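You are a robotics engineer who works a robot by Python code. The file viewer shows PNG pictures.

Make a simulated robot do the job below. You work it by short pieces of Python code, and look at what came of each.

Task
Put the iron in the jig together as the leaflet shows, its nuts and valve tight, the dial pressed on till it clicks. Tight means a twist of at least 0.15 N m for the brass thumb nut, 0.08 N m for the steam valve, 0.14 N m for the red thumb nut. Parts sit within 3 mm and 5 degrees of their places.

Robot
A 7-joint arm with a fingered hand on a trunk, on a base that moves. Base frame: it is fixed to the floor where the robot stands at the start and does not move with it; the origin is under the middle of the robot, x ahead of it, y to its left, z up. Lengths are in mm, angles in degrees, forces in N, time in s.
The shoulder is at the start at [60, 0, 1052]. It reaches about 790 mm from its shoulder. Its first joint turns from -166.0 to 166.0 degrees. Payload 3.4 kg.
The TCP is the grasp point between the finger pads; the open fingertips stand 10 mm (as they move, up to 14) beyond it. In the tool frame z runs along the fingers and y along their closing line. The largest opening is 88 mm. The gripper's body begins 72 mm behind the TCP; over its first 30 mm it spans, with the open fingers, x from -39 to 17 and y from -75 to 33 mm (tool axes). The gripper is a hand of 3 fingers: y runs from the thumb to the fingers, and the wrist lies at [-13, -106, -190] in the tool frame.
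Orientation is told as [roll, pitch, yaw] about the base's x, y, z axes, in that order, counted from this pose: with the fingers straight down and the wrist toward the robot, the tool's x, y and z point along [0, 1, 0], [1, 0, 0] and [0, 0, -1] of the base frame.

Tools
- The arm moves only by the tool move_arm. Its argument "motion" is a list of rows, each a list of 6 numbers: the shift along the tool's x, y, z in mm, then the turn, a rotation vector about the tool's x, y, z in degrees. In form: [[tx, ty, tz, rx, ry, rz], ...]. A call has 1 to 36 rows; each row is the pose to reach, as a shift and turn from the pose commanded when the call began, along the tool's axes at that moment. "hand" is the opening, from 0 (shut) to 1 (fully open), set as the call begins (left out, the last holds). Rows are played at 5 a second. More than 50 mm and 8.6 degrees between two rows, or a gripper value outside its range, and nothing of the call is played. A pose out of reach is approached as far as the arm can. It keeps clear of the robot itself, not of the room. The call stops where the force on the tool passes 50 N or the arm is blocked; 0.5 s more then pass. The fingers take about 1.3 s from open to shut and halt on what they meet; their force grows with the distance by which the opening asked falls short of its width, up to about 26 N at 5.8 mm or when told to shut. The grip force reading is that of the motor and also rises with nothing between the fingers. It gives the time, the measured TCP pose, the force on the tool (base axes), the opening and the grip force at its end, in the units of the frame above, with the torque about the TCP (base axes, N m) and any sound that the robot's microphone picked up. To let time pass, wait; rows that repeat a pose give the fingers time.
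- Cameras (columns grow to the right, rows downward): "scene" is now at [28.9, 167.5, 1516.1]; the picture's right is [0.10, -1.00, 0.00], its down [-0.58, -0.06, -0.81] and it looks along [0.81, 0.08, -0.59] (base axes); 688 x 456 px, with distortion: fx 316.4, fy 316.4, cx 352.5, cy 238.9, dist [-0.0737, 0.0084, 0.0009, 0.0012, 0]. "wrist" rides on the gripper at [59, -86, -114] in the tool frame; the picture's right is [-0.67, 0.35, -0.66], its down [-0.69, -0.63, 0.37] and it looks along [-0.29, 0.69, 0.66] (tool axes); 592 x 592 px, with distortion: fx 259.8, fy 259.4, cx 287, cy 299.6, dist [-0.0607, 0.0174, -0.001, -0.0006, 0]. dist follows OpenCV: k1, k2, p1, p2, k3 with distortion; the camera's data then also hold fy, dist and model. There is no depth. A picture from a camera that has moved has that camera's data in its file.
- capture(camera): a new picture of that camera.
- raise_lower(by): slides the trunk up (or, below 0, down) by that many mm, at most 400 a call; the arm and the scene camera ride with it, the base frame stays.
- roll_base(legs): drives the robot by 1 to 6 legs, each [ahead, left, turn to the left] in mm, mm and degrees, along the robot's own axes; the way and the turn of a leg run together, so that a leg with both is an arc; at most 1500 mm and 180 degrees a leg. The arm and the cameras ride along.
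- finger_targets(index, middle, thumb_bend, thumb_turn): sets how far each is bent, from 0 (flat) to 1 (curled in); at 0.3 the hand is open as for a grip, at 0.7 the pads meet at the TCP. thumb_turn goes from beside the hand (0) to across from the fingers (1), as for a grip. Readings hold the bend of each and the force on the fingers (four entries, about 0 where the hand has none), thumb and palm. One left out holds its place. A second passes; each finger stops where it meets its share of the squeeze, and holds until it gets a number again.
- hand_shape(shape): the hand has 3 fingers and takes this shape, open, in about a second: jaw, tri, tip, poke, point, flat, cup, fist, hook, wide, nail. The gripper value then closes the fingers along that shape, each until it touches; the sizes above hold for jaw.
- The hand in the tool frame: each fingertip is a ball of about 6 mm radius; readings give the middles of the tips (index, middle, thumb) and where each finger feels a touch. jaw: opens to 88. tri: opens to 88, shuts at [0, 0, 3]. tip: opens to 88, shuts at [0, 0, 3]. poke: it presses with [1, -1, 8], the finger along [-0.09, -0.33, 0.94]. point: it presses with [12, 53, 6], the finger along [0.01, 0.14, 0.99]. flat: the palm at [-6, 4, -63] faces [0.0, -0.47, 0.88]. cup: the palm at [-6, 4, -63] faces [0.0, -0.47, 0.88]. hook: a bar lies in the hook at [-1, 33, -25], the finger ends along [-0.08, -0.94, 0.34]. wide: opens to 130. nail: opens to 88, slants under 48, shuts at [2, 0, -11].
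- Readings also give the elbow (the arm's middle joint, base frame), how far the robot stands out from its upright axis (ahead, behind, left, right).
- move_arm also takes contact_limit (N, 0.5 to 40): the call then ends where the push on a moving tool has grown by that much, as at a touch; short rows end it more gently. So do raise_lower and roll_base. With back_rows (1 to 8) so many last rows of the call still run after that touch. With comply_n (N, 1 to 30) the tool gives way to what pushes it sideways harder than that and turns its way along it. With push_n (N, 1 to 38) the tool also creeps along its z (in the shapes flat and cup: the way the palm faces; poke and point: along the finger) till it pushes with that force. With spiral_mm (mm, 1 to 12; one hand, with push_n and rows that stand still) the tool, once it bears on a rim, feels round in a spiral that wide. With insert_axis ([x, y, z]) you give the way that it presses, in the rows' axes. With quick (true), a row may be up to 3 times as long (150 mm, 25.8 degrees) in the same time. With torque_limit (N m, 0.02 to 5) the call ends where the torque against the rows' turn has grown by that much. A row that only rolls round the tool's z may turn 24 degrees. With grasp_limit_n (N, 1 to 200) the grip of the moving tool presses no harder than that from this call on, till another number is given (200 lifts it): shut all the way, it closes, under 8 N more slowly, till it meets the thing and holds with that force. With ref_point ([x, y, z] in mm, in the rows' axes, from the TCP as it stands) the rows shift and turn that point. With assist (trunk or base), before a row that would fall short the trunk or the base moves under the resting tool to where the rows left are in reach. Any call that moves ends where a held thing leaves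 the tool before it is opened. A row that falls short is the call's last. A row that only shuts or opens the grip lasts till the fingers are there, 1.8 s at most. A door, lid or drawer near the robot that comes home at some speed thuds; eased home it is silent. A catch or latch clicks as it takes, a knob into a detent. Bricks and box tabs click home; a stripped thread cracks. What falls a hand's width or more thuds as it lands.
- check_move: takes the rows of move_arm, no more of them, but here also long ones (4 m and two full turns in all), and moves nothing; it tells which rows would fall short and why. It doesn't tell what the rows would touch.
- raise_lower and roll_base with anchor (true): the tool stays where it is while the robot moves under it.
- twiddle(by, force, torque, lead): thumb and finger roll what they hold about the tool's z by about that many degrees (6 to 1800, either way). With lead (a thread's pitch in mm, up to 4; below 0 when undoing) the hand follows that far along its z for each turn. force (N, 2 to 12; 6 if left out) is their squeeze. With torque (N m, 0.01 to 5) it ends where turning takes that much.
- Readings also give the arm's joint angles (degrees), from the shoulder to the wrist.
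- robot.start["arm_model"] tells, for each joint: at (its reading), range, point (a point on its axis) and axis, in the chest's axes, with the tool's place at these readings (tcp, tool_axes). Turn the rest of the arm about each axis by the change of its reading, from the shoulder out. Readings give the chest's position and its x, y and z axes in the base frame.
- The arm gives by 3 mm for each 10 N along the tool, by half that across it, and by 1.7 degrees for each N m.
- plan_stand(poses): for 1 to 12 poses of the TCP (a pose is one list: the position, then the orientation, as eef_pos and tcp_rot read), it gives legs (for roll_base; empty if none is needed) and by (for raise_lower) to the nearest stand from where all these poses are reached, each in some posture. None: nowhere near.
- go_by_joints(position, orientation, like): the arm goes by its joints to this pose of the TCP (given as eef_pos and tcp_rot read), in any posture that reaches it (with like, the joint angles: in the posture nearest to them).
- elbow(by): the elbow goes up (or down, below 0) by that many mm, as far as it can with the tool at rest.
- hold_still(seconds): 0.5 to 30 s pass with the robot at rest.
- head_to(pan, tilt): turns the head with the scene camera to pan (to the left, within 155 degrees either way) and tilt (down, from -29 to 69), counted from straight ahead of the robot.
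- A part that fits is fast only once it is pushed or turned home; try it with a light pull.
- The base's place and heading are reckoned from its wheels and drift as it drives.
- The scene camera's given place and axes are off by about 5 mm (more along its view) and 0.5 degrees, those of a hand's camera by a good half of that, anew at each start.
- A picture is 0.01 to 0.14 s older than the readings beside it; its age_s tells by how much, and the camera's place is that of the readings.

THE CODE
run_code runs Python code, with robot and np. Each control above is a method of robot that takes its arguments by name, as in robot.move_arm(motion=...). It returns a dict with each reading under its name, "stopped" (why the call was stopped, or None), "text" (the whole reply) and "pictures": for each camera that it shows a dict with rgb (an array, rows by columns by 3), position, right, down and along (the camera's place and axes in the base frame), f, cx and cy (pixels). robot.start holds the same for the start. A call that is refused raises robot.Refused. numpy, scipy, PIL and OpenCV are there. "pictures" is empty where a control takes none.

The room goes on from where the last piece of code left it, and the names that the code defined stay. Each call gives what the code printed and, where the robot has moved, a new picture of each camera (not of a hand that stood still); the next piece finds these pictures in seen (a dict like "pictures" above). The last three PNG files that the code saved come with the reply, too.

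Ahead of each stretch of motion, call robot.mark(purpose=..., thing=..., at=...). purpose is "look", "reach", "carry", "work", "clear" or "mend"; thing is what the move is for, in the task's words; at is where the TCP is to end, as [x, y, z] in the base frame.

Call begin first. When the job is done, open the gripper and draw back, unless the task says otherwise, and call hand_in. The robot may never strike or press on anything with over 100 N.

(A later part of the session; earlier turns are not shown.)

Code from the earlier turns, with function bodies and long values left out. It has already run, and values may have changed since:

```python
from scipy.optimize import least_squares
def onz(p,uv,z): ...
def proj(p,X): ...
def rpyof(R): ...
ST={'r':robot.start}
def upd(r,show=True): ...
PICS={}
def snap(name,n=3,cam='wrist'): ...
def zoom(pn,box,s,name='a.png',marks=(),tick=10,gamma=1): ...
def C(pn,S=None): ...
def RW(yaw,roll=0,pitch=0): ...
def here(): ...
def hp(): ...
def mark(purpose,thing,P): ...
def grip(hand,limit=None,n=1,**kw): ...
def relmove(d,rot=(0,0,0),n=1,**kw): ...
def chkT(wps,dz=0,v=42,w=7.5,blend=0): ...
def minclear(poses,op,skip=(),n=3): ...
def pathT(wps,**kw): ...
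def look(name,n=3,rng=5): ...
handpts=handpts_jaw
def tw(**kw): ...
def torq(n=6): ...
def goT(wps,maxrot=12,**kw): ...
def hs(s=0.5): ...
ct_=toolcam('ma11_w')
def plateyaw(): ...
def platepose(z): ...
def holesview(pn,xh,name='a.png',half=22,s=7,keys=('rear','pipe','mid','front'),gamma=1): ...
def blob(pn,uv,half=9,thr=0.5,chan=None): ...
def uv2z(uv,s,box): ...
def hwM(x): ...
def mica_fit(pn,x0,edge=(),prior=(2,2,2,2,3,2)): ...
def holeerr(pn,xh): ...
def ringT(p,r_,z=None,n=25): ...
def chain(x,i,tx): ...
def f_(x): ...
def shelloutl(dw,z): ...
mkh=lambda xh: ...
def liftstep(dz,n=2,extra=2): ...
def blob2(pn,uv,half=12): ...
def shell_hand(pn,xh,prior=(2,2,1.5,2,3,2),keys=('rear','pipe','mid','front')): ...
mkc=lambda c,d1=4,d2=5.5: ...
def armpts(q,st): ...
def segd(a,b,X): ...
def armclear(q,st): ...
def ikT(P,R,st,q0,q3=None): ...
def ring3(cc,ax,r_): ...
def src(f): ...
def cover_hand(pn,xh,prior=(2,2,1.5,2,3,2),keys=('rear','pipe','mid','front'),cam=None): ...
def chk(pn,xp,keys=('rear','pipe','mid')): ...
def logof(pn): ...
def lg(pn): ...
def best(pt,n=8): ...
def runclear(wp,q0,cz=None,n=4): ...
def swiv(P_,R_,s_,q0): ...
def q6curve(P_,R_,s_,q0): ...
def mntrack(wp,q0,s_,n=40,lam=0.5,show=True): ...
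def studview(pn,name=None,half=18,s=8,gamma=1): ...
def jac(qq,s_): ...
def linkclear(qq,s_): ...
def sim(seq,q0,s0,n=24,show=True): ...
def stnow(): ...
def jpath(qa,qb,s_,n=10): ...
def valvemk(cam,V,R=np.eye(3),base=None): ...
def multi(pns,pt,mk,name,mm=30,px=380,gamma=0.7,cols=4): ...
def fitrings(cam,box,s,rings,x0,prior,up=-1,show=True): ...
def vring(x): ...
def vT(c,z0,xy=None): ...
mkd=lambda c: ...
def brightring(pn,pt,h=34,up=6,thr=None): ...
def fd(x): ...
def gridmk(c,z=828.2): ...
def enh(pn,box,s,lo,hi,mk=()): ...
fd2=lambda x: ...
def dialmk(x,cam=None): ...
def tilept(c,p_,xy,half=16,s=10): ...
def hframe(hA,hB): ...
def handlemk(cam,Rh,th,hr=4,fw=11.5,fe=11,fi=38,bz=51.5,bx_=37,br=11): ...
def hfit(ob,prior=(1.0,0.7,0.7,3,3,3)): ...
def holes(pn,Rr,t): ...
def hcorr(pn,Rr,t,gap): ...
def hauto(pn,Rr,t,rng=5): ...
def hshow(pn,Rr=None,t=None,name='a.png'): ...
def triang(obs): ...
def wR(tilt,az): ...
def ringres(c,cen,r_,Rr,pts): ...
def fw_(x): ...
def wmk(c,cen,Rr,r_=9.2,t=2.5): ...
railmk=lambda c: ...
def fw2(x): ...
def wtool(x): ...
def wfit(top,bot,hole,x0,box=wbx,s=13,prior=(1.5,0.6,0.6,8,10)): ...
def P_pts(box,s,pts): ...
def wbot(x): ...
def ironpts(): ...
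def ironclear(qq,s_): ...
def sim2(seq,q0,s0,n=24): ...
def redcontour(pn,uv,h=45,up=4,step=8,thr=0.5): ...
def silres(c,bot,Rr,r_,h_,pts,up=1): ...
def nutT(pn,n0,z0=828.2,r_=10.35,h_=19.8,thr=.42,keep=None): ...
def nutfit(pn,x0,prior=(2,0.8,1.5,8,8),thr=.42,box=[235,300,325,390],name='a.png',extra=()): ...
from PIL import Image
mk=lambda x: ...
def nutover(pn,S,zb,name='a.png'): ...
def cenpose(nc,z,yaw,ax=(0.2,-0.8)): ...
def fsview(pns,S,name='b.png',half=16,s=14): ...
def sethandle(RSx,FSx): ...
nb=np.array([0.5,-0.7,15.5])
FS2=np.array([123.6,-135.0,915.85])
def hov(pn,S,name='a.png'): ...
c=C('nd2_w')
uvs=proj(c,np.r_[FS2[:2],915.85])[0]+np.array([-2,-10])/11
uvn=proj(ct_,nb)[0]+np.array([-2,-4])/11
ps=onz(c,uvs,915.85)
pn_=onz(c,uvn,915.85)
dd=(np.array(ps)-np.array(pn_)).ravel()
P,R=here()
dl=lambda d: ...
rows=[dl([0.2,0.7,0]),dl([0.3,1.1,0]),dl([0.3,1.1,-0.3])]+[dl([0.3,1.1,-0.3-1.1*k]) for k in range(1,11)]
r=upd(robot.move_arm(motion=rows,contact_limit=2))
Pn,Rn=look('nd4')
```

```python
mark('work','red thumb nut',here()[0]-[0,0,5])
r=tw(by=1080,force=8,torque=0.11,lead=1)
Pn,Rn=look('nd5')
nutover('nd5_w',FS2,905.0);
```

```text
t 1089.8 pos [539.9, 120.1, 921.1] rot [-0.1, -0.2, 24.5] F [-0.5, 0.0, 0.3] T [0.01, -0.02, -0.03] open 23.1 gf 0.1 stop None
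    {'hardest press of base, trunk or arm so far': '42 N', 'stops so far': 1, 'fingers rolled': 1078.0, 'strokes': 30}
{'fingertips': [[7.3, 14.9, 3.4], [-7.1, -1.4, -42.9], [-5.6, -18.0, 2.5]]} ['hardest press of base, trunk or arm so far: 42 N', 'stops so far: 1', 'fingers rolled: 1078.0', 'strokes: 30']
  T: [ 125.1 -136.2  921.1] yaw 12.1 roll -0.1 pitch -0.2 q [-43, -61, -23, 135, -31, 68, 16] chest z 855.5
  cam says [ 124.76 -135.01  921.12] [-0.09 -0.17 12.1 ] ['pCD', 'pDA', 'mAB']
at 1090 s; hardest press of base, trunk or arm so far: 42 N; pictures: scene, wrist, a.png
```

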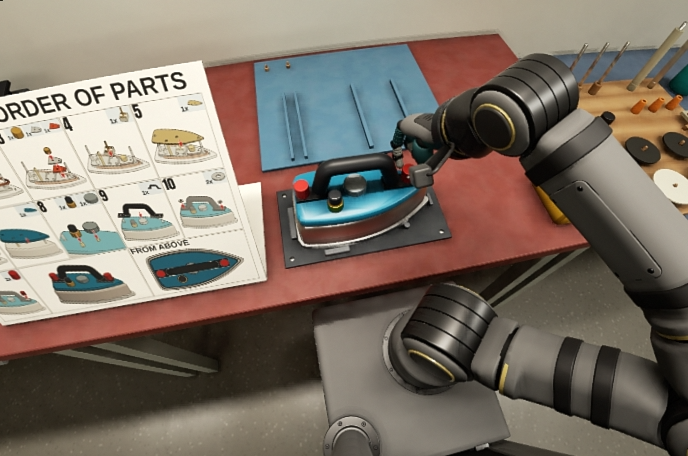

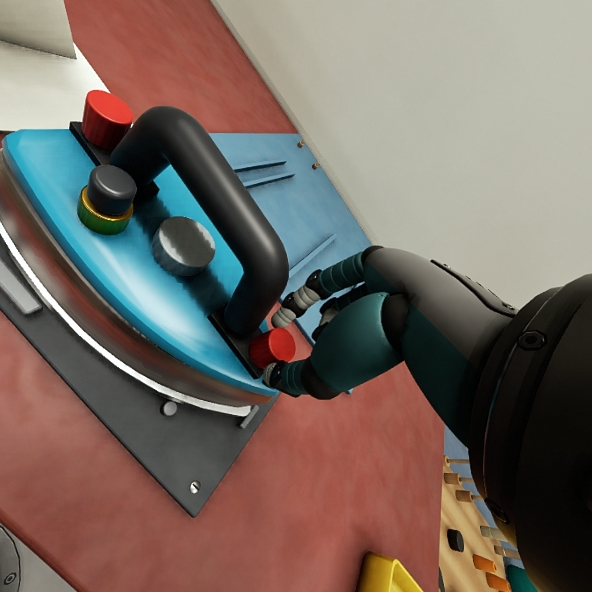

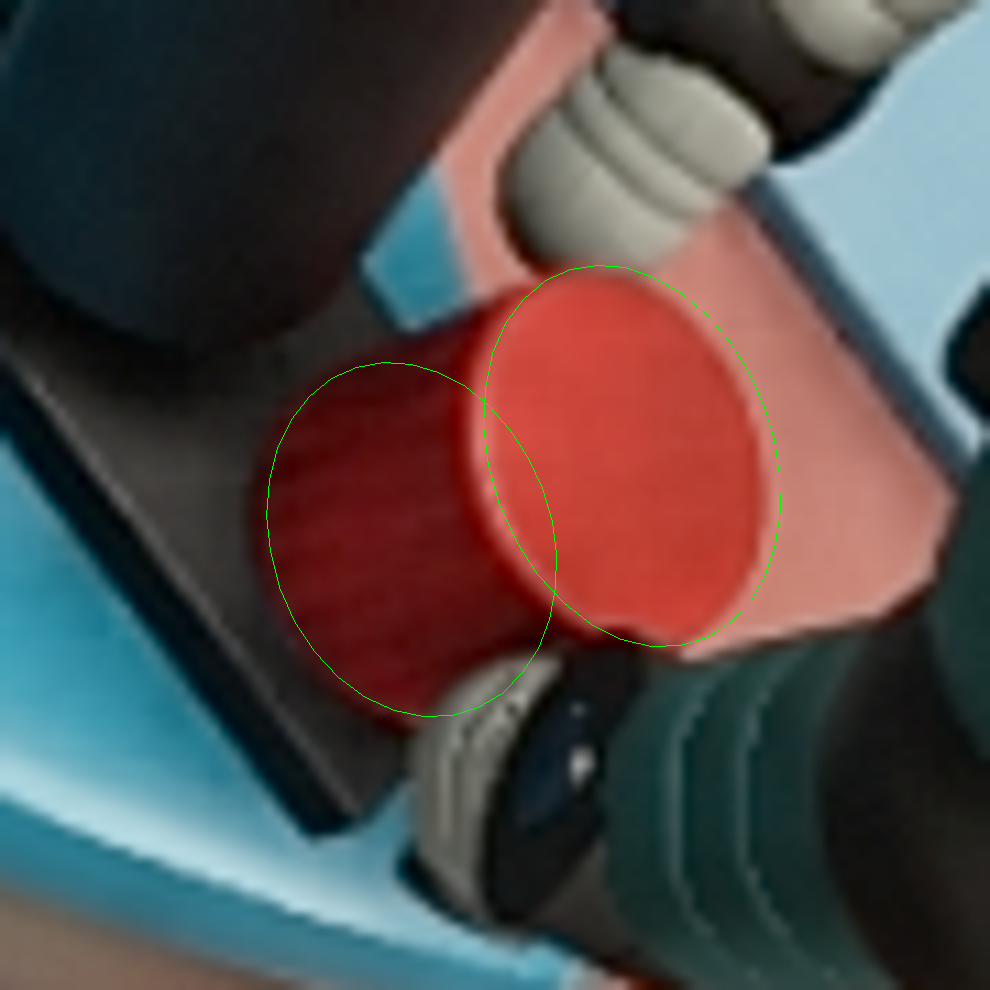

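```python
r=tw(by=600,force=8,lead=1)
print(r['stopped'])
Pn,Rn=look('nd6')
nutover('nd6_w',FS2,903.3);
```

```text
t 1175.0 pos [537.7, 114.3, 928.3] rot [-1.6, -2.0, 115.6] F [-1.7, 0.9, 0.0] T [-0.02, 0.0, 0.04] open 86.5 gf 0.0 stop None
    {'mean force': [-0.61, -0.97, 0.99], 'touch': [[-3.0, 42.9, -10.2], None, None], 'hardest press of base, trunk or arm so far': '42 N', 'stops so far': 1, 'fingers rolled': 108.0, 'strokes': 4}
{'fingertips': [[-0.1, 47.7, 1.9], [-7.0, -3.1, -39.8], [0.6, -51.3, 1.5]]} ['mean force: [-0.61, -0.97, 0.99]', 'touch: [[-3.0, 42.9, -10.2], -, -]', 'hardest press of base, trunk or arm so far: 42 N', 'stops so far: 1', 'fingers rolled: 108.0', 'strokes: 4']
  T: [ 121.7 -141.4  928.3] yaw 103.2 roll -1.6 pitch -2.0 q [-81, -65, -53, 112, -14, 95, -66] chest z 858.5
None
  cam says [ 122.14 -139.96  928.59] [ -1.66  -2.05 103.21] ['pAB', 'pBC', 'pCD', 'pDA', 'mAB', 'mDA']
at 1175 s; hardest press of base, trunk or arm so far: 42 N; pictures: scene, wrist, a.png
```

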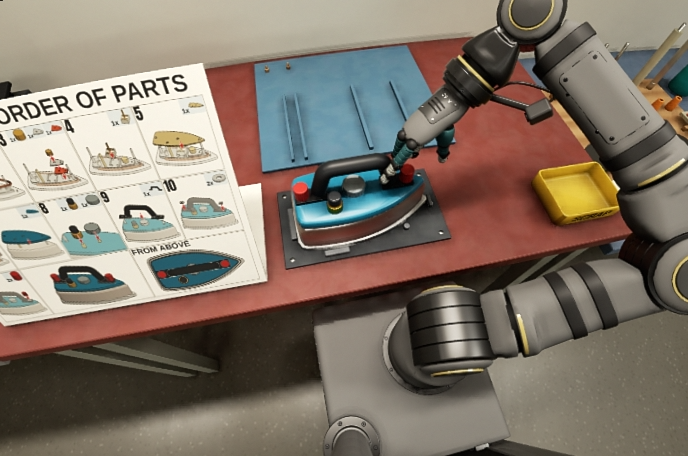

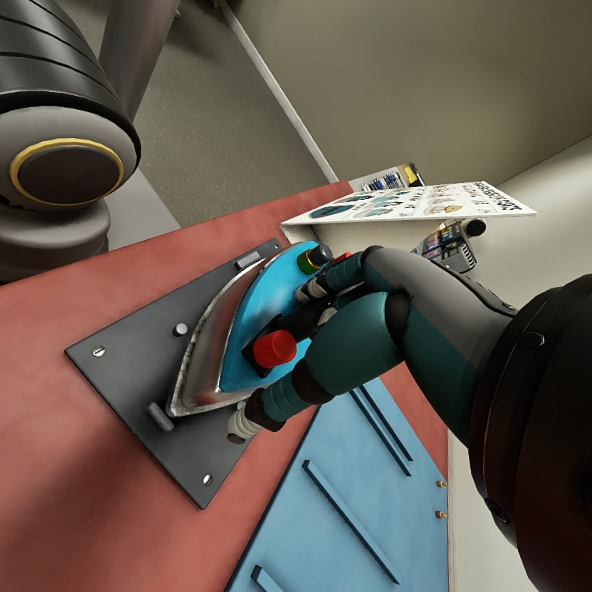

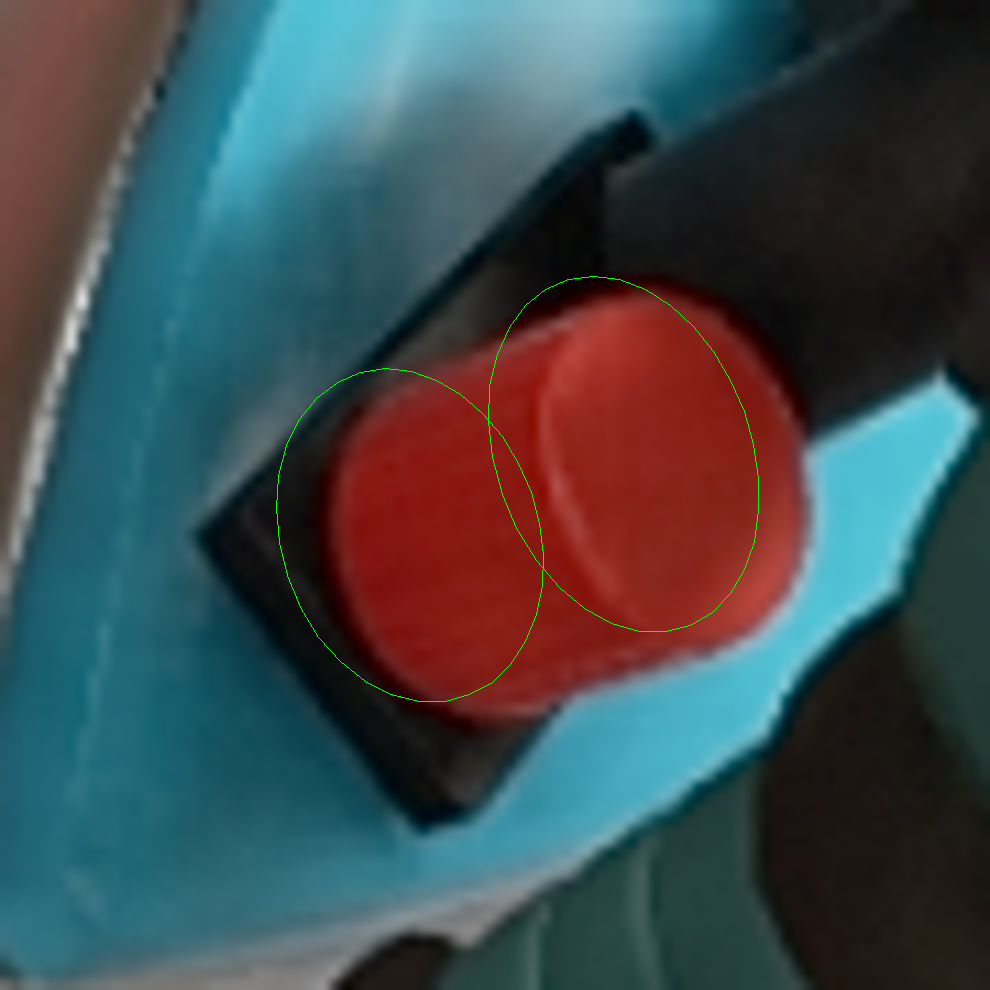

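```python
print(r['text'])
a=robot.capture(camera='scene')
snap('nd6',5,'scene')
zoom('nd6_s',[265,120,475,280],6,'s.png',[],gamma=.8)
zoom('nd6_w',[140,220,400,480],5,'w.png',[],gamma=.7);
```

```text
time: 1175.0
eef_pos: [537.7, 114.3, 928.3]
tcp_rot: [-1.6, -2.0, 115.6]
contact_force: [-1.7, 0.9, 0.0]
mean force: [-0.61, -0.97, 0.99]
ft_torque: [-0.02, 0.0, 0.04]
opening: 86.5
grasp_force: 0.0
shape: tip
bend: [0.31, 0.93, 0.3, 0.97]
finger forces: [1.4, 0.0, 0.0, 0.1, 0.0, 0.1]
fingertips: [[-0.1, 47.7, 1.9], [-7.0, -3.1, -39.8], [0.6, -51.3, 1.5]]
touch: [[-3.0, 42.9, -10.2], -, -]
joint angles: [-81.4, -65.2, -53.0, 112.3, -13.8, 94.7, -65.8]
elbow: [365.3, -155.8, 986.6]
trunk travel left (down, up): [-332.0, 258.0]
robot x, y, heading: [258.2, 61.3, 12.5]
stands out: [365.0, 274.0, 281.0, 304.0]
chest position: [263.1, 58.5, 858.5]
chest axes: [[0.9757, 0.2192, 0.0008], [-0.2192, 0.9757, -0.0001], [-0.0008, -0.0001, 1.0]]
head pan, tilt: [-11.9, 62.1]
hardest press of base, trunk or arm so far: 42 N
stops so far: 1
fingers rolled: 108.0
strokes: 4
at 1175 s; hardest press of base, trunk or arm so far: 42 N; pictures: s.png, w.png
```

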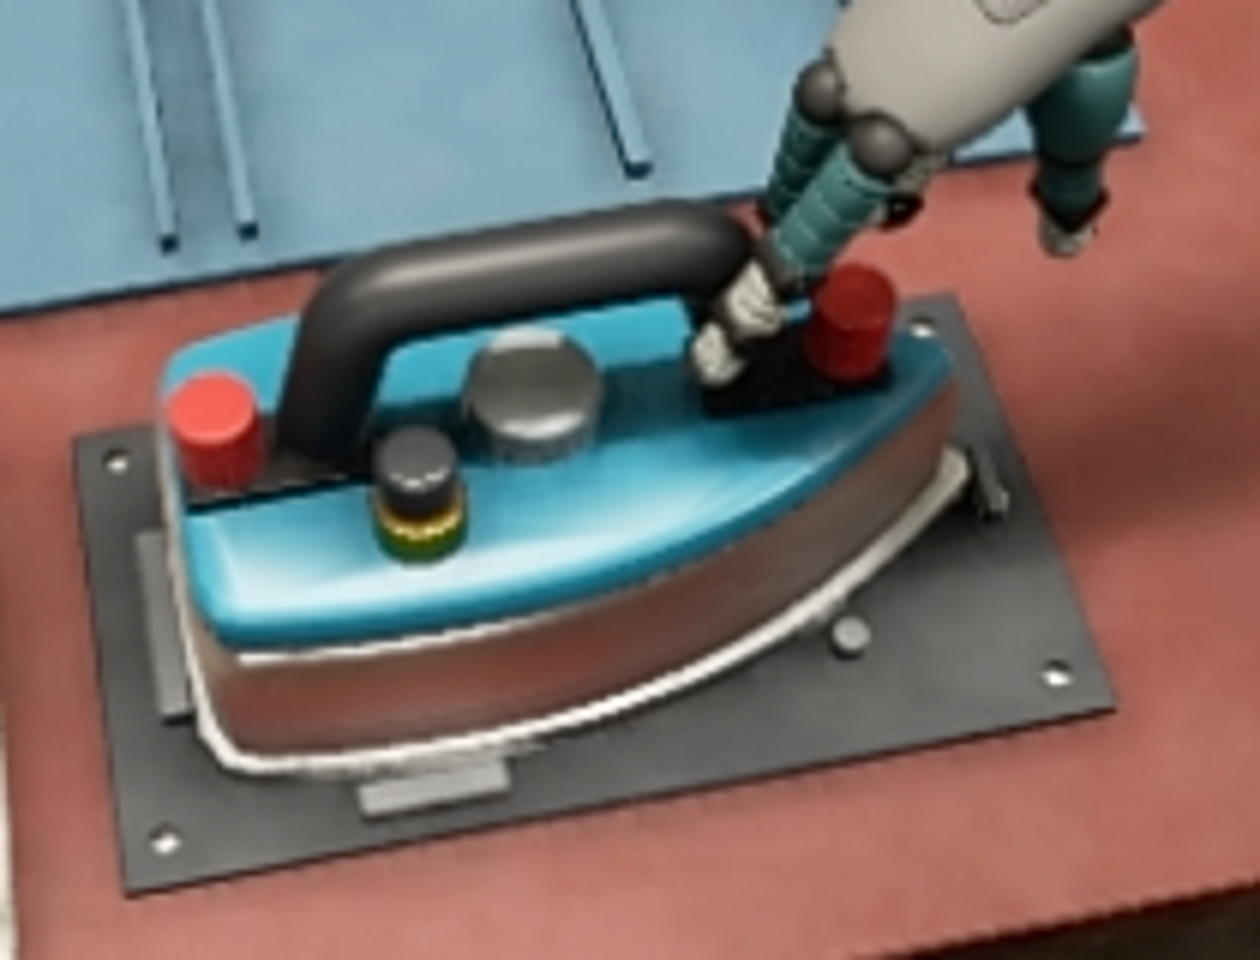

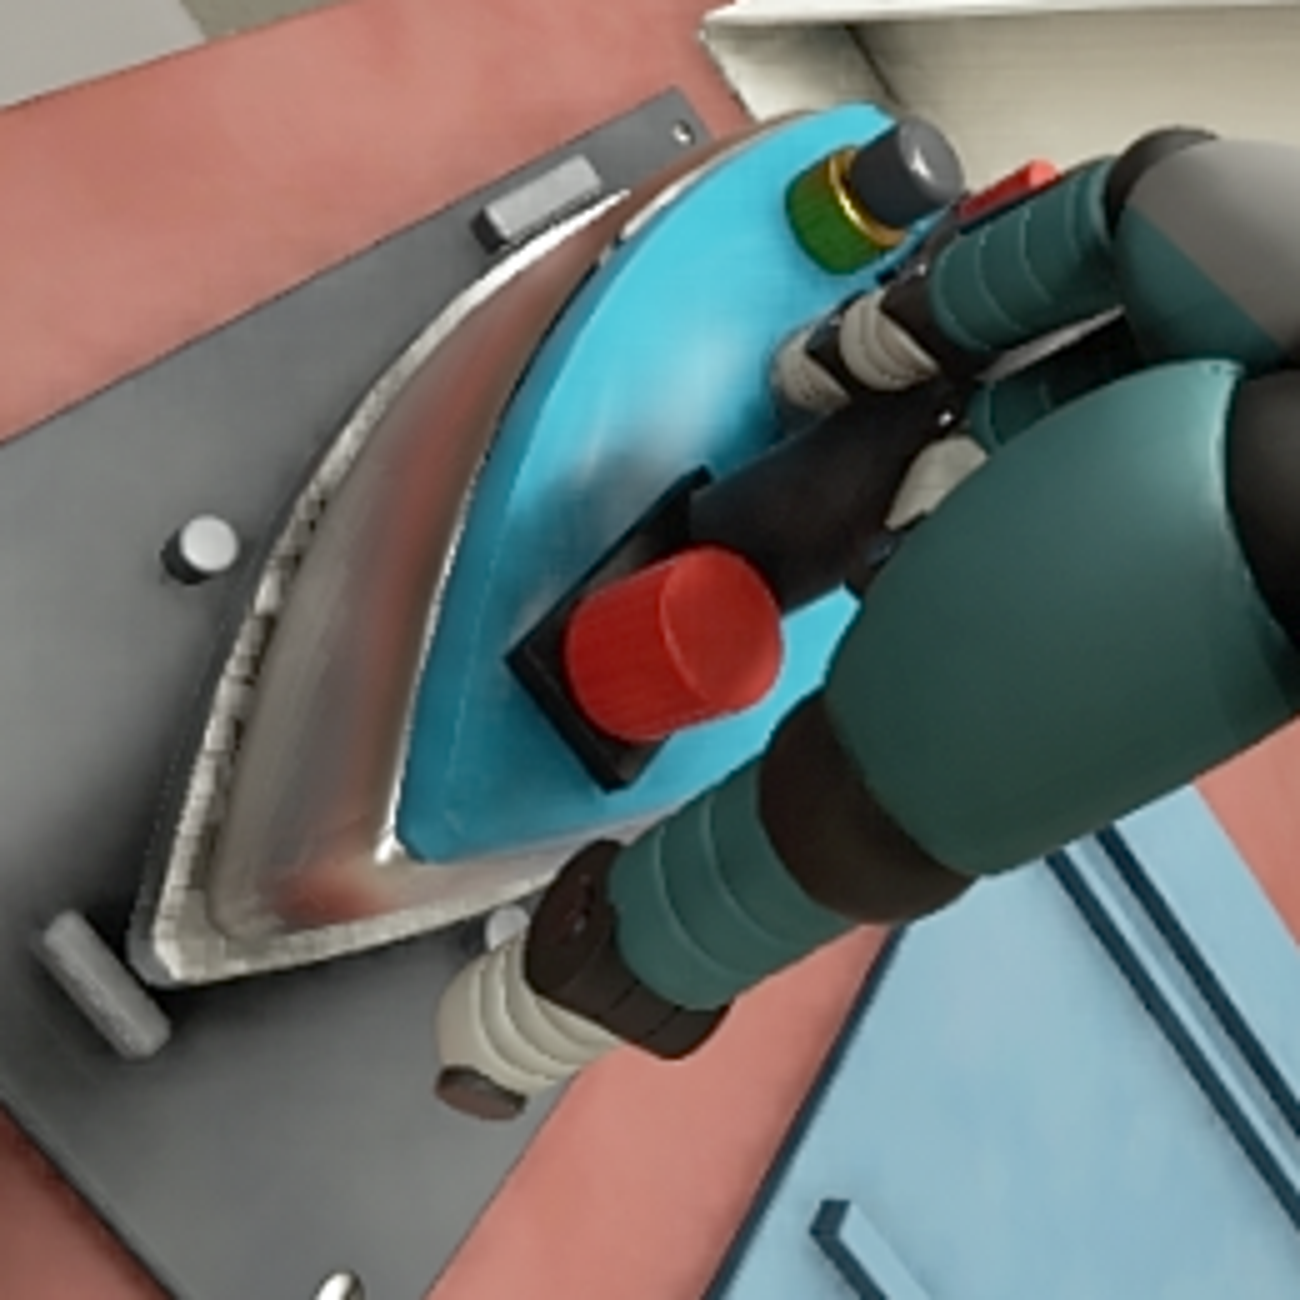

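```python
n2=nutT('nd6_w',FS2+[1,3,0],z0=903.3)
nutover('nd6_w',n2,903.3)
snap('nd6',5,'scene')
print([k for k in PICS if k.endswith('_s')][-12:])
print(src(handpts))
P,R=here()
seq=[(P+[-4,-1,4],R),(P+[-6,-2,24],RW(101,0,0)),(P+[-4,0,42],RW(90,0,0)),(np.array([123,-135,972.]),RW(55,0,0)),(np.array([124,-134,955.]),RW(18,0,0))]
qq=sim2(seq,ST['r']['joint angles'],stnow());print(chkT(seq))
```

```text
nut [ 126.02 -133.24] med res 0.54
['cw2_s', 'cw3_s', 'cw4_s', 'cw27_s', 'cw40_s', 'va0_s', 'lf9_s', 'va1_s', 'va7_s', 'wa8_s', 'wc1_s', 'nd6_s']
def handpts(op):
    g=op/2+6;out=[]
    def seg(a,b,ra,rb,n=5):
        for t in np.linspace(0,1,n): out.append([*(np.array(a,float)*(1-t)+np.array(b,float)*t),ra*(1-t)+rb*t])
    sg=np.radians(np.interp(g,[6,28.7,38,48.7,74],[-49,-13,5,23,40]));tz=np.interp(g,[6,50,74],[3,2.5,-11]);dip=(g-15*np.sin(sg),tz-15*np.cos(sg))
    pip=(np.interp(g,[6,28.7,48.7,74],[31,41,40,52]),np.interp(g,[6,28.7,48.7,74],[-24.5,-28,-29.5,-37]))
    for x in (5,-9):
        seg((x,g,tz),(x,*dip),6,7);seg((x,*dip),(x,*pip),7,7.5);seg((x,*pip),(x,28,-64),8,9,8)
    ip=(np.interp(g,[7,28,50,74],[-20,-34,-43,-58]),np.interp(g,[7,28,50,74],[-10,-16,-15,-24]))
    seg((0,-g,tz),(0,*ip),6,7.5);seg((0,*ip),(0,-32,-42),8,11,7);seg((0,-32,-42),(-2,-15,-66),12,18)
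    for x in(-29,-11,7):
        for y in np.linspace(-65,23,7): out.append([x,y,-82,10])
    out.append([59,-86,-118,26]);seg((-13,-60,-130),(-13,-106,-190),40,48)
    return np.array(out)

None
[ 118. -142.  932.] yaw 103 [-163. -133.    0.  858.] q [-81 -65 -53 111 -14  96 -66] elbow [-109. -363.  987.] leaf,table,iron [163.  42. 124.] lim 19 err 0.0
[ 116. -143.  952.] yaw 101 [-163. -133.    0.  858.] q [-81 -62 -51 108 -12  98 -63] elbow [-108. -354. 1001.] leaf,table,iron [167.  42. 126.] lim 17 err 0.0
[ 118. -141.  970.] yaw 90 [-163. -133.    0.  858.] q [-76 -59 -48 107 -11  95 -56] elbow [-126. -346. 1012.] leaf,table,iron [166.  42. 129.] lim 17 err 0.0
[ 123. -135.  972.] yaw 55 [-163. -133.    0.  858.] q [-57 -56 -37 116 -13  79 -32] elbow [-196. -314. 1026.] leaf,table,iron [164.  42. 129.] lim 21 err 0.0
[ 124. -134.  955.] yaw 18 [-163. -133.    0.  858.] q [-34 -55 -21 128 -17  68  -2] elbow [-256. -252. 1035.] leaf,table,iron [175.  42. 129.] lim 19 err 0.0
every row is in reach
at 1175 s; hardest press of base, trunk or arm so far: 42 N; pictures: scene, wrist, a.png
```

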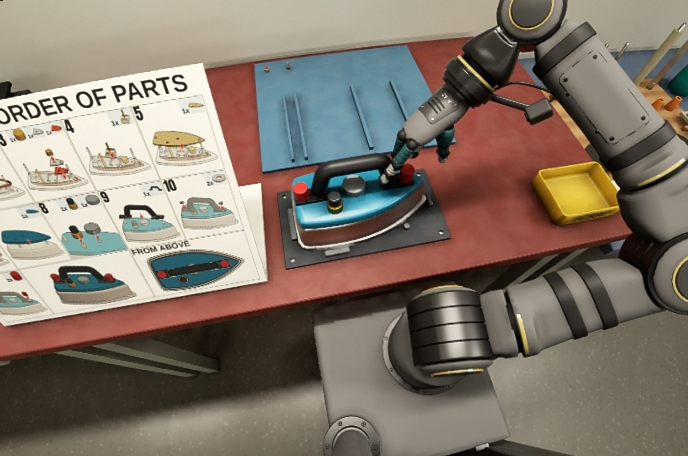

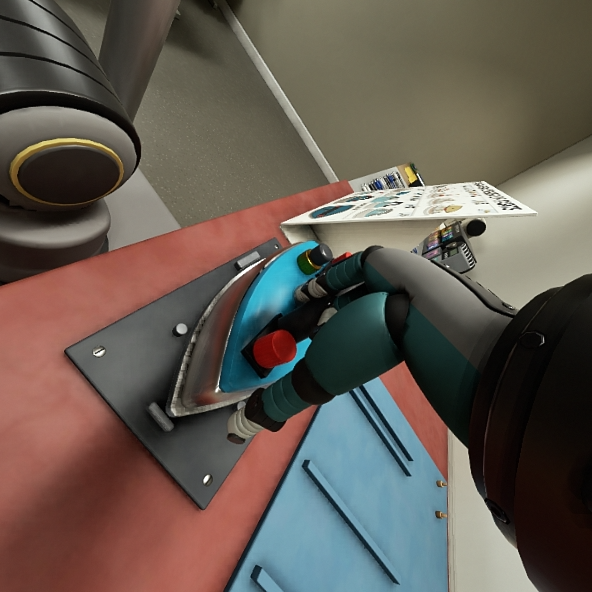

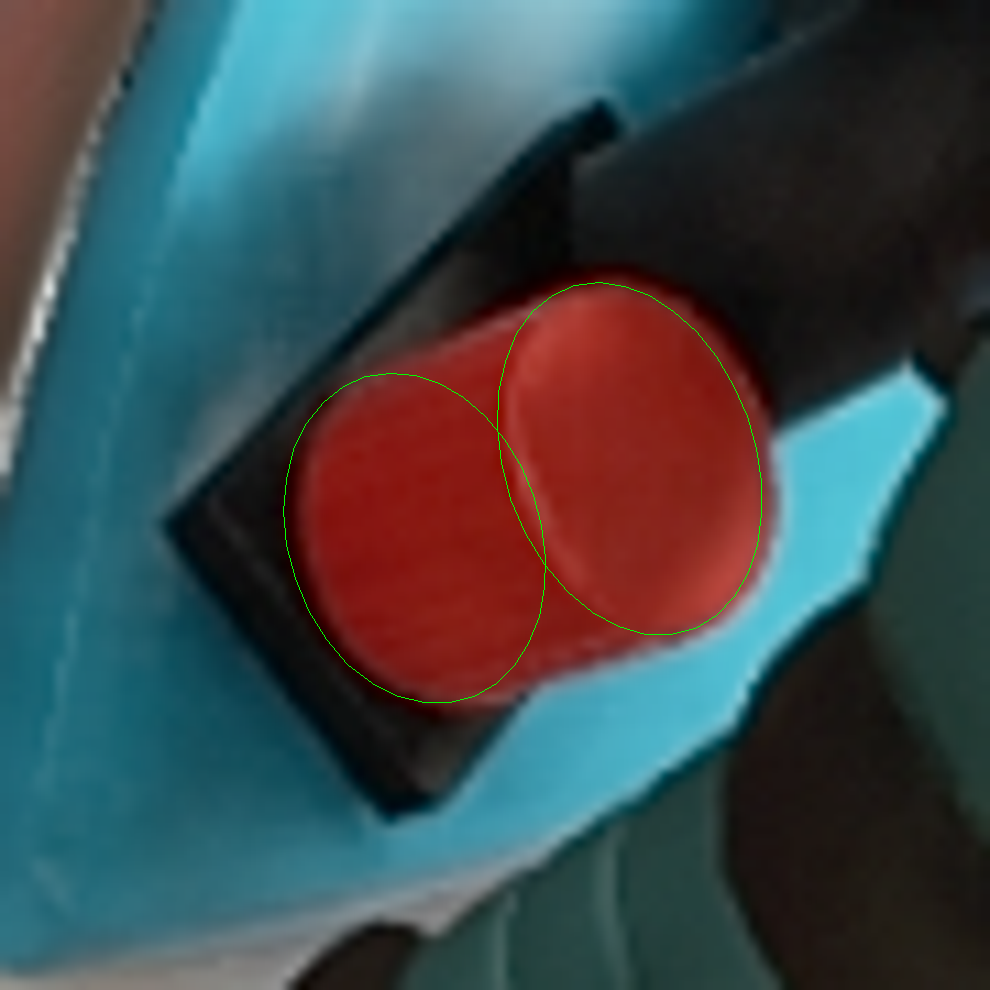

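```python
P,R=here()
seq=[(P+[-5,-1,4],R),(P+[-7,-2,26],RW(102,0,0)),(P+[-6,-1,48],RW(98,0,0)),(np.array([122,-137,978.]),RW(62,0,0)),(np.array([126,-134,966.]),RW(32,0,0)),(np.array([127.5,-133.5,948.]),RW(18,0,0))]
sethandle(np.array([125,24.]),np.array([126.5,-133.3]))
pp=pathT(seq,blend=6,v=16)
for P_,R_ in pp: print(P_.round(),round(rpyof(R_)[2]),minclear([(P_,R_)],86,skip=('fs','fs2'),n=2))
```

```text
[ 118. -142.  935.] 103 [('h2', -7.6), ('handle', -6.0)]
[ 116. -143.  951.] 102 [('handle', -6.1), ('h2', -6.1)]
[ 117. -142.  960.] 100 [('handle', -6.0), ('h2', -6.0)]
[ 118. -141.  964.] 95 [('handle', -5.5), ('h2', -5.5)]
[ 119. -140.  966.] 88 [('handle', -3.5), ('h2', -3.5)]
[ 120. -139.  966.] 81 [('handle', -3.4), ('h2', -3.4)]
[ 120. -139.  967.] 73 [('handle', -2.6), ('h2', -2.5)]
[ 121. -138.  969.] 66 [('handle', 1.7), ('h2', 1.7)]
[ 122. -137.  970.] 58 [('handle', 7.4), ('h2', 7.4)]
[ 123. -136.  970.] 51 [('handle', 12.3), ('h2', 12.3)]
[ 124. -135.  968.] 44 [('handle', 17.2), ('h2', 17.2)]
[ 125. -135.  965.] 36 [('handle', 21.8), ('h2', 21.8)]
[ 126. -134.  960.] 29 [('handle', 26.0), ('h2', 26.0)]
[ 127. -134.  952.] 21 [('handle', 28.6), ('h2', 28.6)]
[ 127. -134.  948.] 18 [('handle', 29.8), ('h2', 29.8)]
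at 1175 s; hardest press of base, trunk or arm so far: 42 N; pictures: none, as the robot has not moved
```

```python
seq=[(P+[-5,-1,4],R),(P+[-7,-2,26],RW(103,0,0)),(P+[-6,-1,53],RW(102,0,0)),(np.array([121,-138,980.]),RW(68,0,0)),(np.array([126,-134,964.]),RW(34,0,0)),(np.array([127.5,-133.5,948.]),RW(18,0,0))]
pp=pathT(seq,blend=0,v=14)
ok=True
for P_,R_ in pp:
    mc=minclear([(P_,R_)],86,skip=('fs','fs2'),n=1);print(P_.round(),round(rpyof(R_)[2]),mc)
    if rpyof(R_)[2]<98 and mc[0][1]<5: ok=False
if ok:
    mark('mend','red thumb nut',seq[-1][0])
    r=goT(seq,maxrot=90,v=14,blend=0,contact_limit=8,extra=1)
    print(r['stopped'],r['fingertips'])
```

```text
[ 117. -142.  933.] 103 [('h2', -6.8)]
[ 115. -143.  946.] 103 [('h2', -4.9)]
[ 115. -143.  960.] 103 [('handle', -2.3)]
[ 115. -143.  973.] 102 [('handle', 6.3)]
[ 116. -142.  981.] 99 [('handle', 12.6)]
[ 117. -141.  981.] 92 [('handle', 11.0)]
[ 118. -140.  981.] 85 [('handle', 11.2)]
[ 119. -139.  980.] 78 [('handle', 10.4)]
[ 121. -138.  980.] 71 [('handle', 10.7)]
[ 122. -138.  978.] 64 [('handle', 11.0)]
[ 123. -137.  975.] 57 [('handle', 11.9)]
[ 124. -136.  971.] 50 [('handle', 14.5)]
[ 125. -135.  968.] 43 [('handle', 18.2)]
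[ 126. -134.  965.] 35 [('handle', 22.6)]
[ 127. -134.  958.] 28 [('handle', 25.8)]
[ 127. -134.  951.] 21 [('handle', 28.4)]
[ 127. -134.  948.] 18 [('handle', 29.8)]
t 1180.7 pos [542.9, 122.9, 948.3] rot [0.0, 0.1, 30.5] F [0.2, -0.7, -0.8] T [0.01, 0.01, -0.01] open 86.6 gf 0.1 stop None
    {"joints allow a turn about the tool's z of": [0.0, -120.0], 'hardest press of base, trunk or arm so far': '42 N', 'stops so far': 1}
  T: [ 128.7 -134.1  948.3] yaw 18.1 roll 0.0 pitch 0.1 q [-45, -59, -24, 129, -26, 70, 8] chest z 858.2
None [[-0.2, 48.8, 2.2], [-7.0, -3.1, -39.8], [0.6, -51.3, 1.5]]
at 1181 s; hardest press of base, trunk or arm so far: 42 N; pictures: scene, wrist
```

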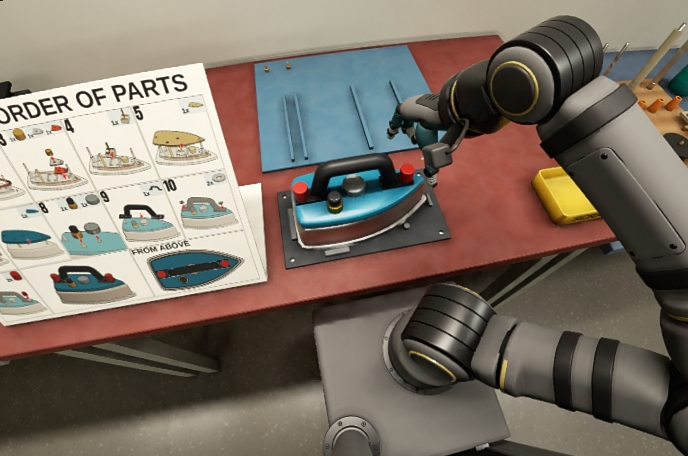

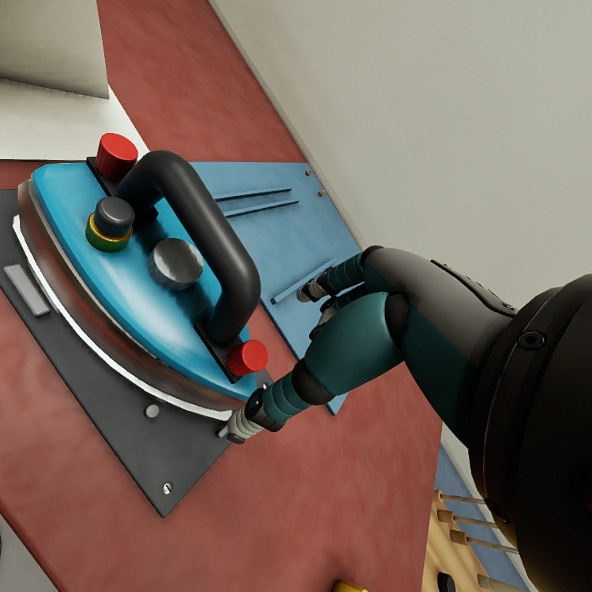

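```python
r=upd(robot.hand_shape(shape='tri'));print(r['fingertips'])
Pn,Rn=look('nd7',5)
def nut2v(pns,x0,thr=.42):
    obs=[(C(pn),redcontour(pn,proj(C(pn),np.r_[x0[:2],x0[2]+16])[0],thr=thr,step=5)) for pn in pns]
    f=lambda x:np.concatenate([silres(c,x[:3],np.eye(3),10.35,19.7,p) for c,p in obs])
    so=least_squares(f,x0,loss='cauchy',f_scale=.4,diff_step=1e-6);print('nut',so.x.round(2),'med',np.median(np.abs(so.fun)).round(2));return so.x
n2=nut2v(['nd6_w','nd7_w'],np.array([126.5,-133.3,903.5]))
o=Image.new('RGB',(1980,990));o.paste(nutover('nd6_w',n2,n2[2],None),(0,0));o.paste(nutover('nd7_w',n2,n2[2],None),(990,0));o.save('a.png')
print('in tool',(Rn.T@(n2-Pn)).round(2))
```

```text
t 1181.6 pos [542.9, 122.9, 948.3] rot [0.0, 0.1, 30.5] F [-1.4, 0.1, -0.5] T [0.01, -0.01, 0.03] open 85.2 gf 0.1 stop None
    {'hardest press of base, trunk or arm so far': '42 N', 'stops so far': 1}
[[6.6, 45.7, 2.9], [-7.8, 44.5, 4.0], [0.6, -51.3, 1.5]]
  cam says [ 128.59 -133.23  948.25] [ 0.11  0.07 18.17] ['pBC', 'pCD', 'pDA', 'mAB', 'mCD', 'mDA']
nut [ 126.05 -133.2   903.79] med 1.25
in tool [ 0.74 -2.34 44.47]
at 1182 s; hardest press of base, trunk or arm so far: 42 N; pictures: scene, wrist, a.png
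```

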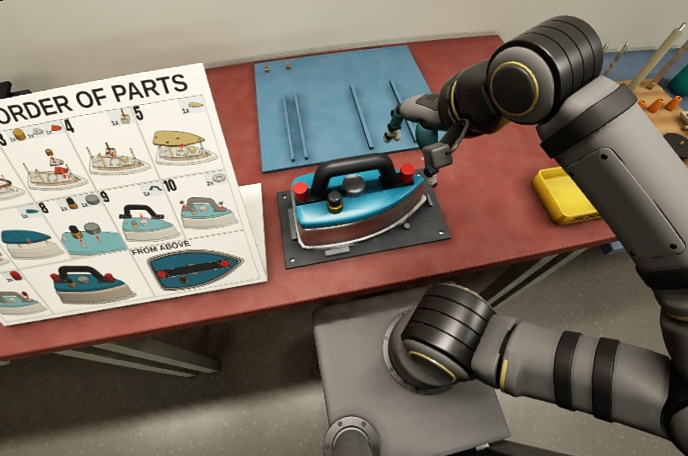

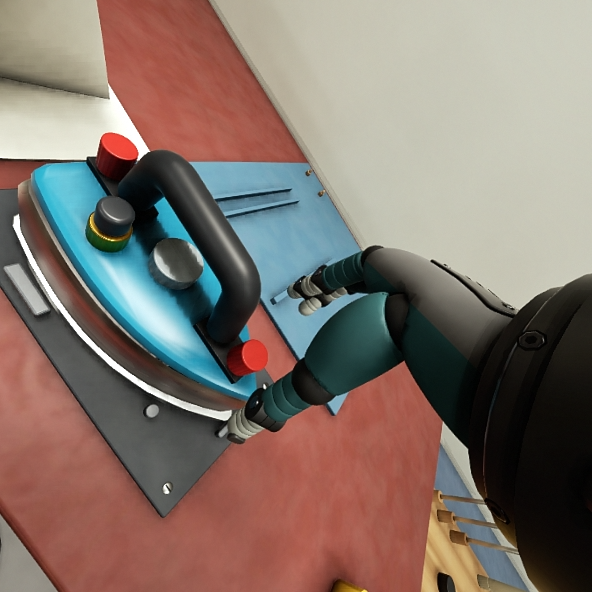

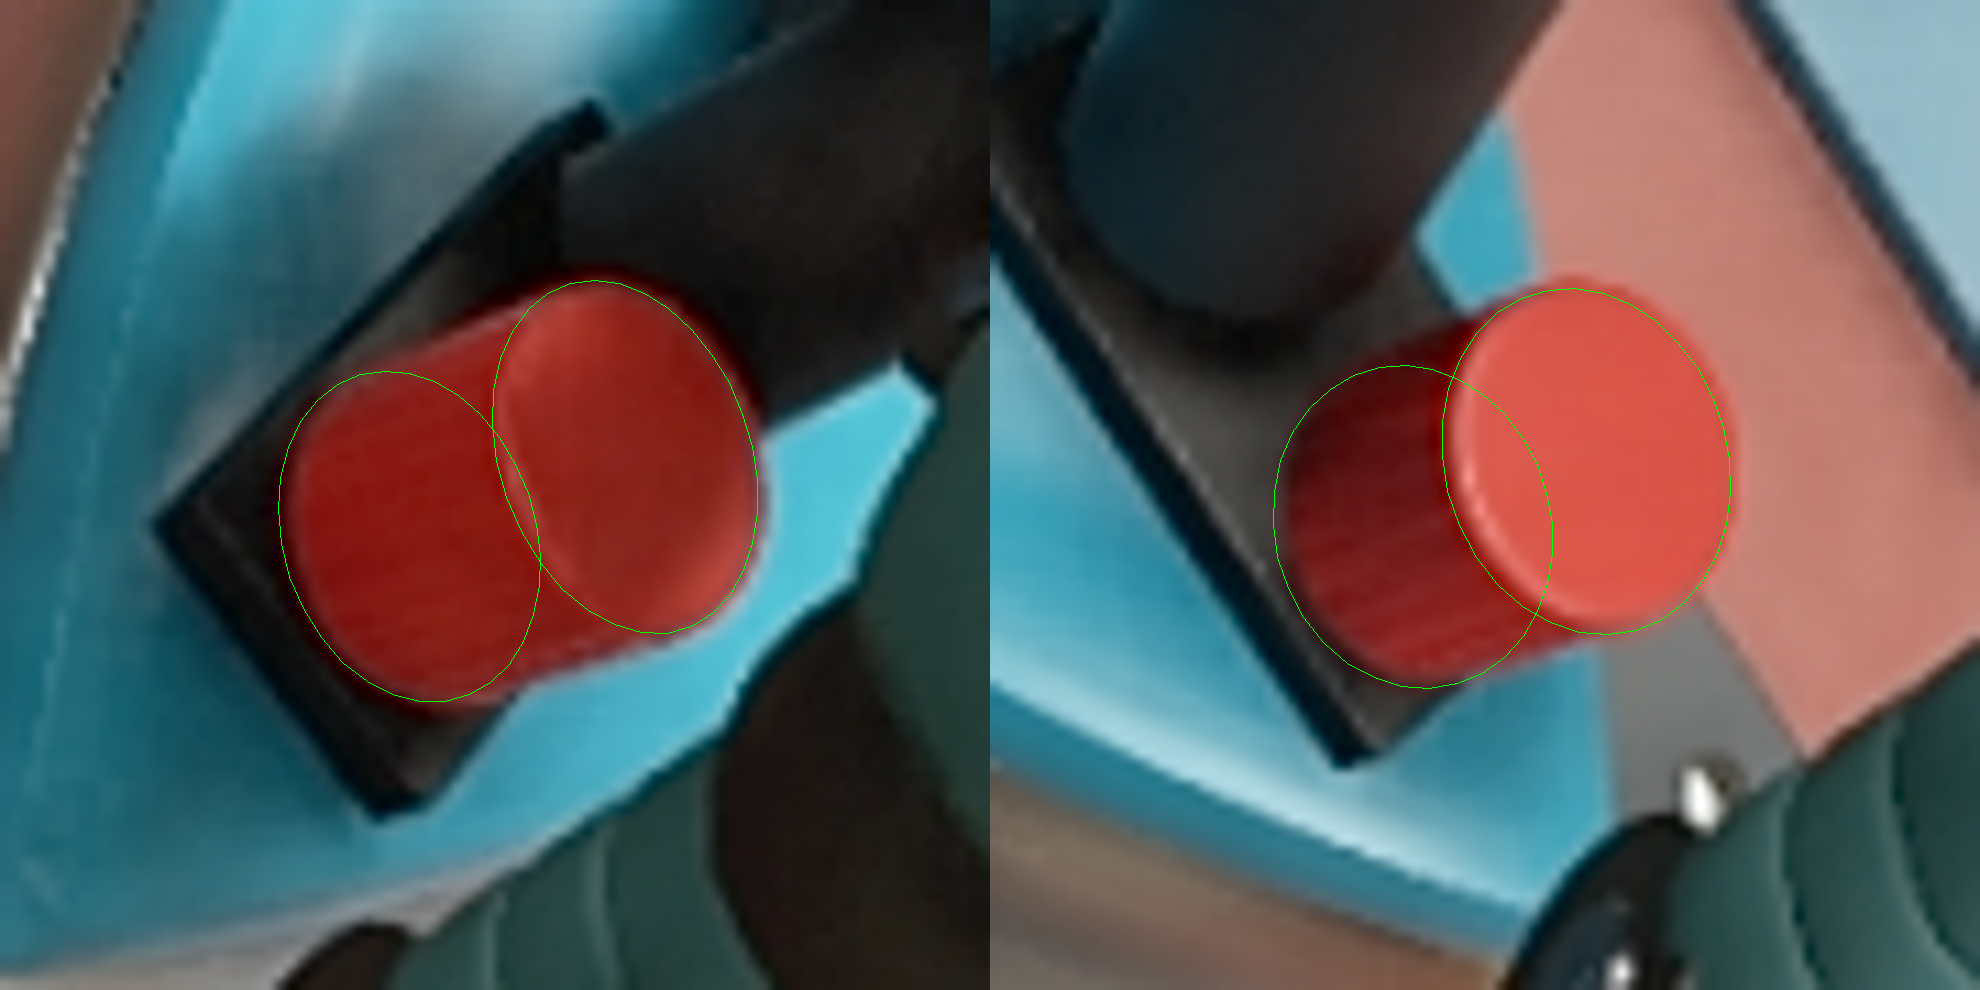

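```python
P,R=here();off=Pn-P
nf=np.array([126.4,-133.1])
Pg,Rg=cenpose(nf-off[:2],920.0,18,ax=(0,-1.0))
print(minclear([(Pg,Rg)],34,skip=('fs','fs2'),n=2))
mark('reach','red thumb nut',Pg)
r=goT([(Pg+[0,0,16],Rg),(Pg,Rg)],v=7,hand=0.37,grasp_limit_n=200,extra=1,contact_limit=4)
print(r['fingertips'])
Pn,Rn=look('nd8',5)
print('in tool',(Rn.T@(np.r_[nf,903.8]-Pn)).round(2))
nutover('nd8_w',nf,903.8);
```

```text
[('h2', 10.1), ('handle', 23.7)]
t 1183.4 pos [540.0, 123.6, 919.0] rot [0.2, 0.0, 30.1] F [0.0, -0.6, -0.2] T [0.01, 0.02, -0.01] open 32.7 gf 0.0 stop None
    {"joints allow a turn about the tool's z of": [0.0, -130.0], 'hardest press of base, trunk or arm so far': '42 N', 'stops so far': 1}
  T: [ 126.  -132.8  919. ] yaw 17.7 roll 0.2 pitch 0.0 q [-45, -62, -26, 135, -29, 67, 10] chest z 858.6
[[6.9, 21.6, 3.0], [-8.0, 21.9, 2.8], [-0.6, -22.3, 2.2]]
  cam says [ 126.05 -131.91  919.88] [ 0.08 -0.04 17.68] ['pCD', 'pDA', 'mAB', 'mCD', 'mDA']
in tool [-1.26 -0.04 16.08]
at 1183 s; hardest press of base, trunk or arm so far: 42 N; pictures: scene, wrist, a.png
```

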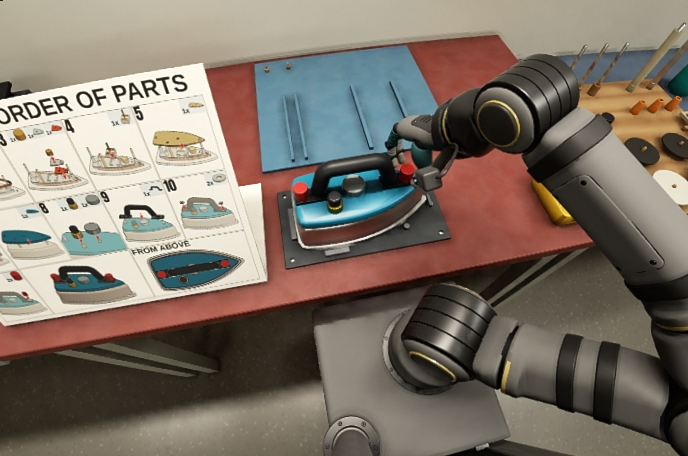

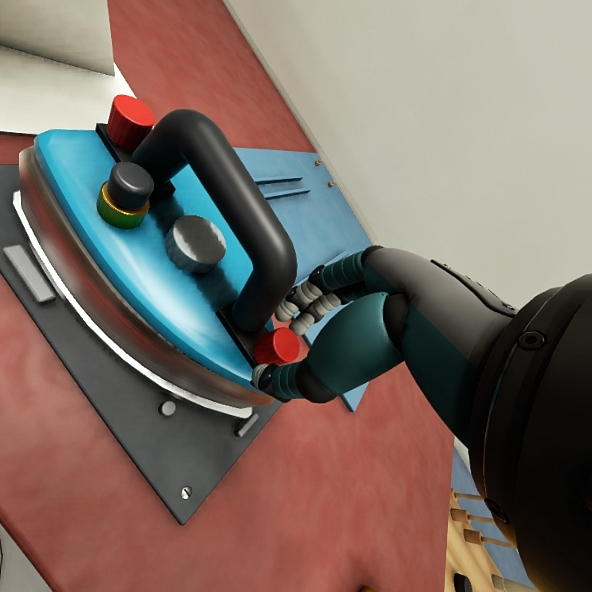

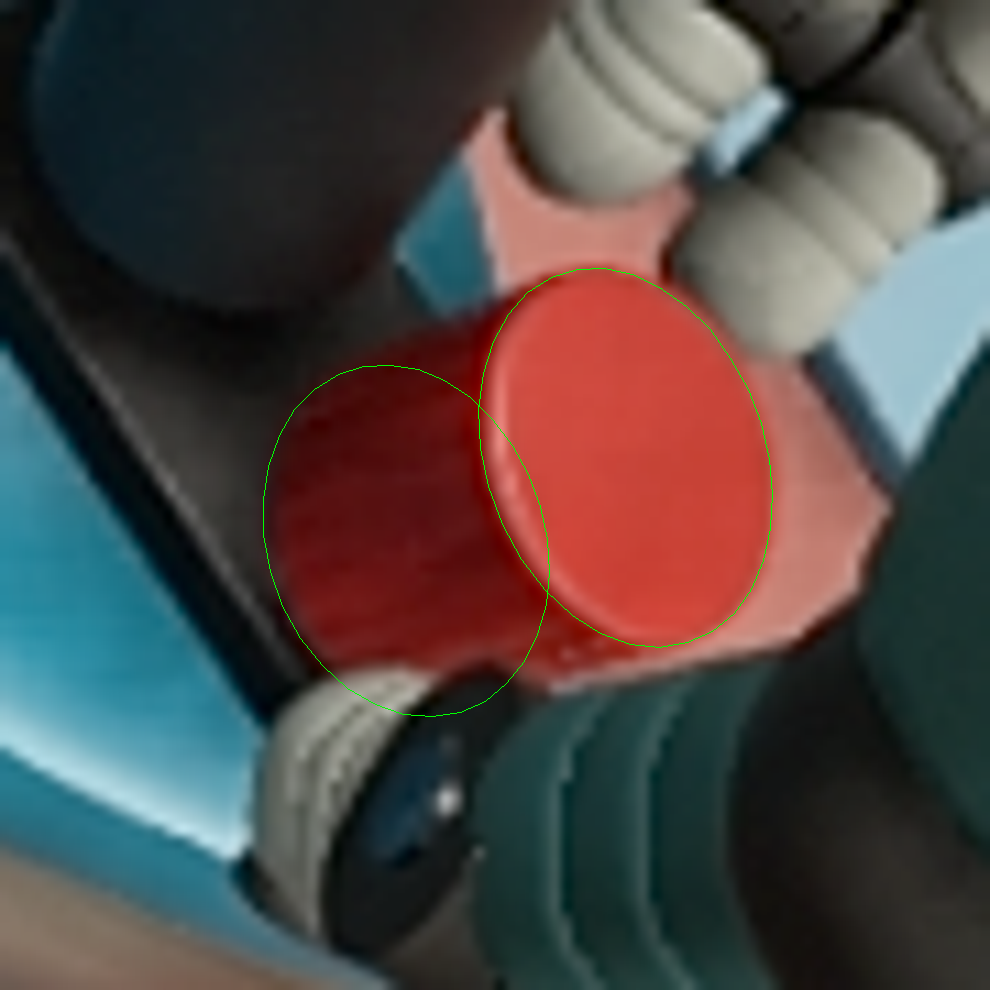

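```python
mark('work','red thumb nut',here()[0])
r=grip(0,limit=22,n=2);print(r.get('touch'))
T0_=torq(3);r=ST['r'];hp();print(r['fingertips'],r['finger forces'],r.get('touch'))
P,R=here()
rows=[[0,0,0,0,0,4*k] for k in range(1,14)]
print(robot.check_move(motion=rows)['text'])
```

```text
t 1185.1 pos [539.4, 124.1, 920.0] rot [0.1, 0.0, 30.1] F [-7.1, 4.5, 2.6] T [-0.12, -0.01, 0.16] open 11.4 gf 20.7 stop None
    {'mean force': [-0.26, 0.57, 0.3], "joints allow a turn about the tool's z of": [0.0, -130.0], 'hardest press of base, trunk or arm so far': '42 N', 'stops so far': 1}
  tips [[6.5, 4.6, 2.1], [-8.8, 11.1, 2.7], [1.7, -8.6, 1.4]] ff [0.0, 0.1, 0.0, 0.1, 0.0, 0.0]
None
  torque [ 0.02 -0.04  0.02] sd [0.01 0.02 0.02] F [6.33 3.03 0.07]
  T: [ 129.1 -131.8  919.6] yaw 17.8 roll 0.1 pitch -0.5 q [-46, -62, -26, 135, -30, 66, 10] chest z 859.2
[[5.7, -1.1, -0.3], [-11.3, 0.9, 0.4], [0.8, 12.3, -6.3]] [4.0, 5.6, 0.1, 0.1, 0.1, 0.0] [[3.8, 1.6, 0.7], [-7.4, 0.2, 6.0], None]
every row is in reach
fingertips at the last pose, as now bent (base frame): [[543.0, 131.0, 920.0], [539.0, 116.0, 920.0], [554.0, 121.0, 927.0]]
at 1187 s; hardest press of base, trunk or arm so far: 42 N; pictures: scene, wrist
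```

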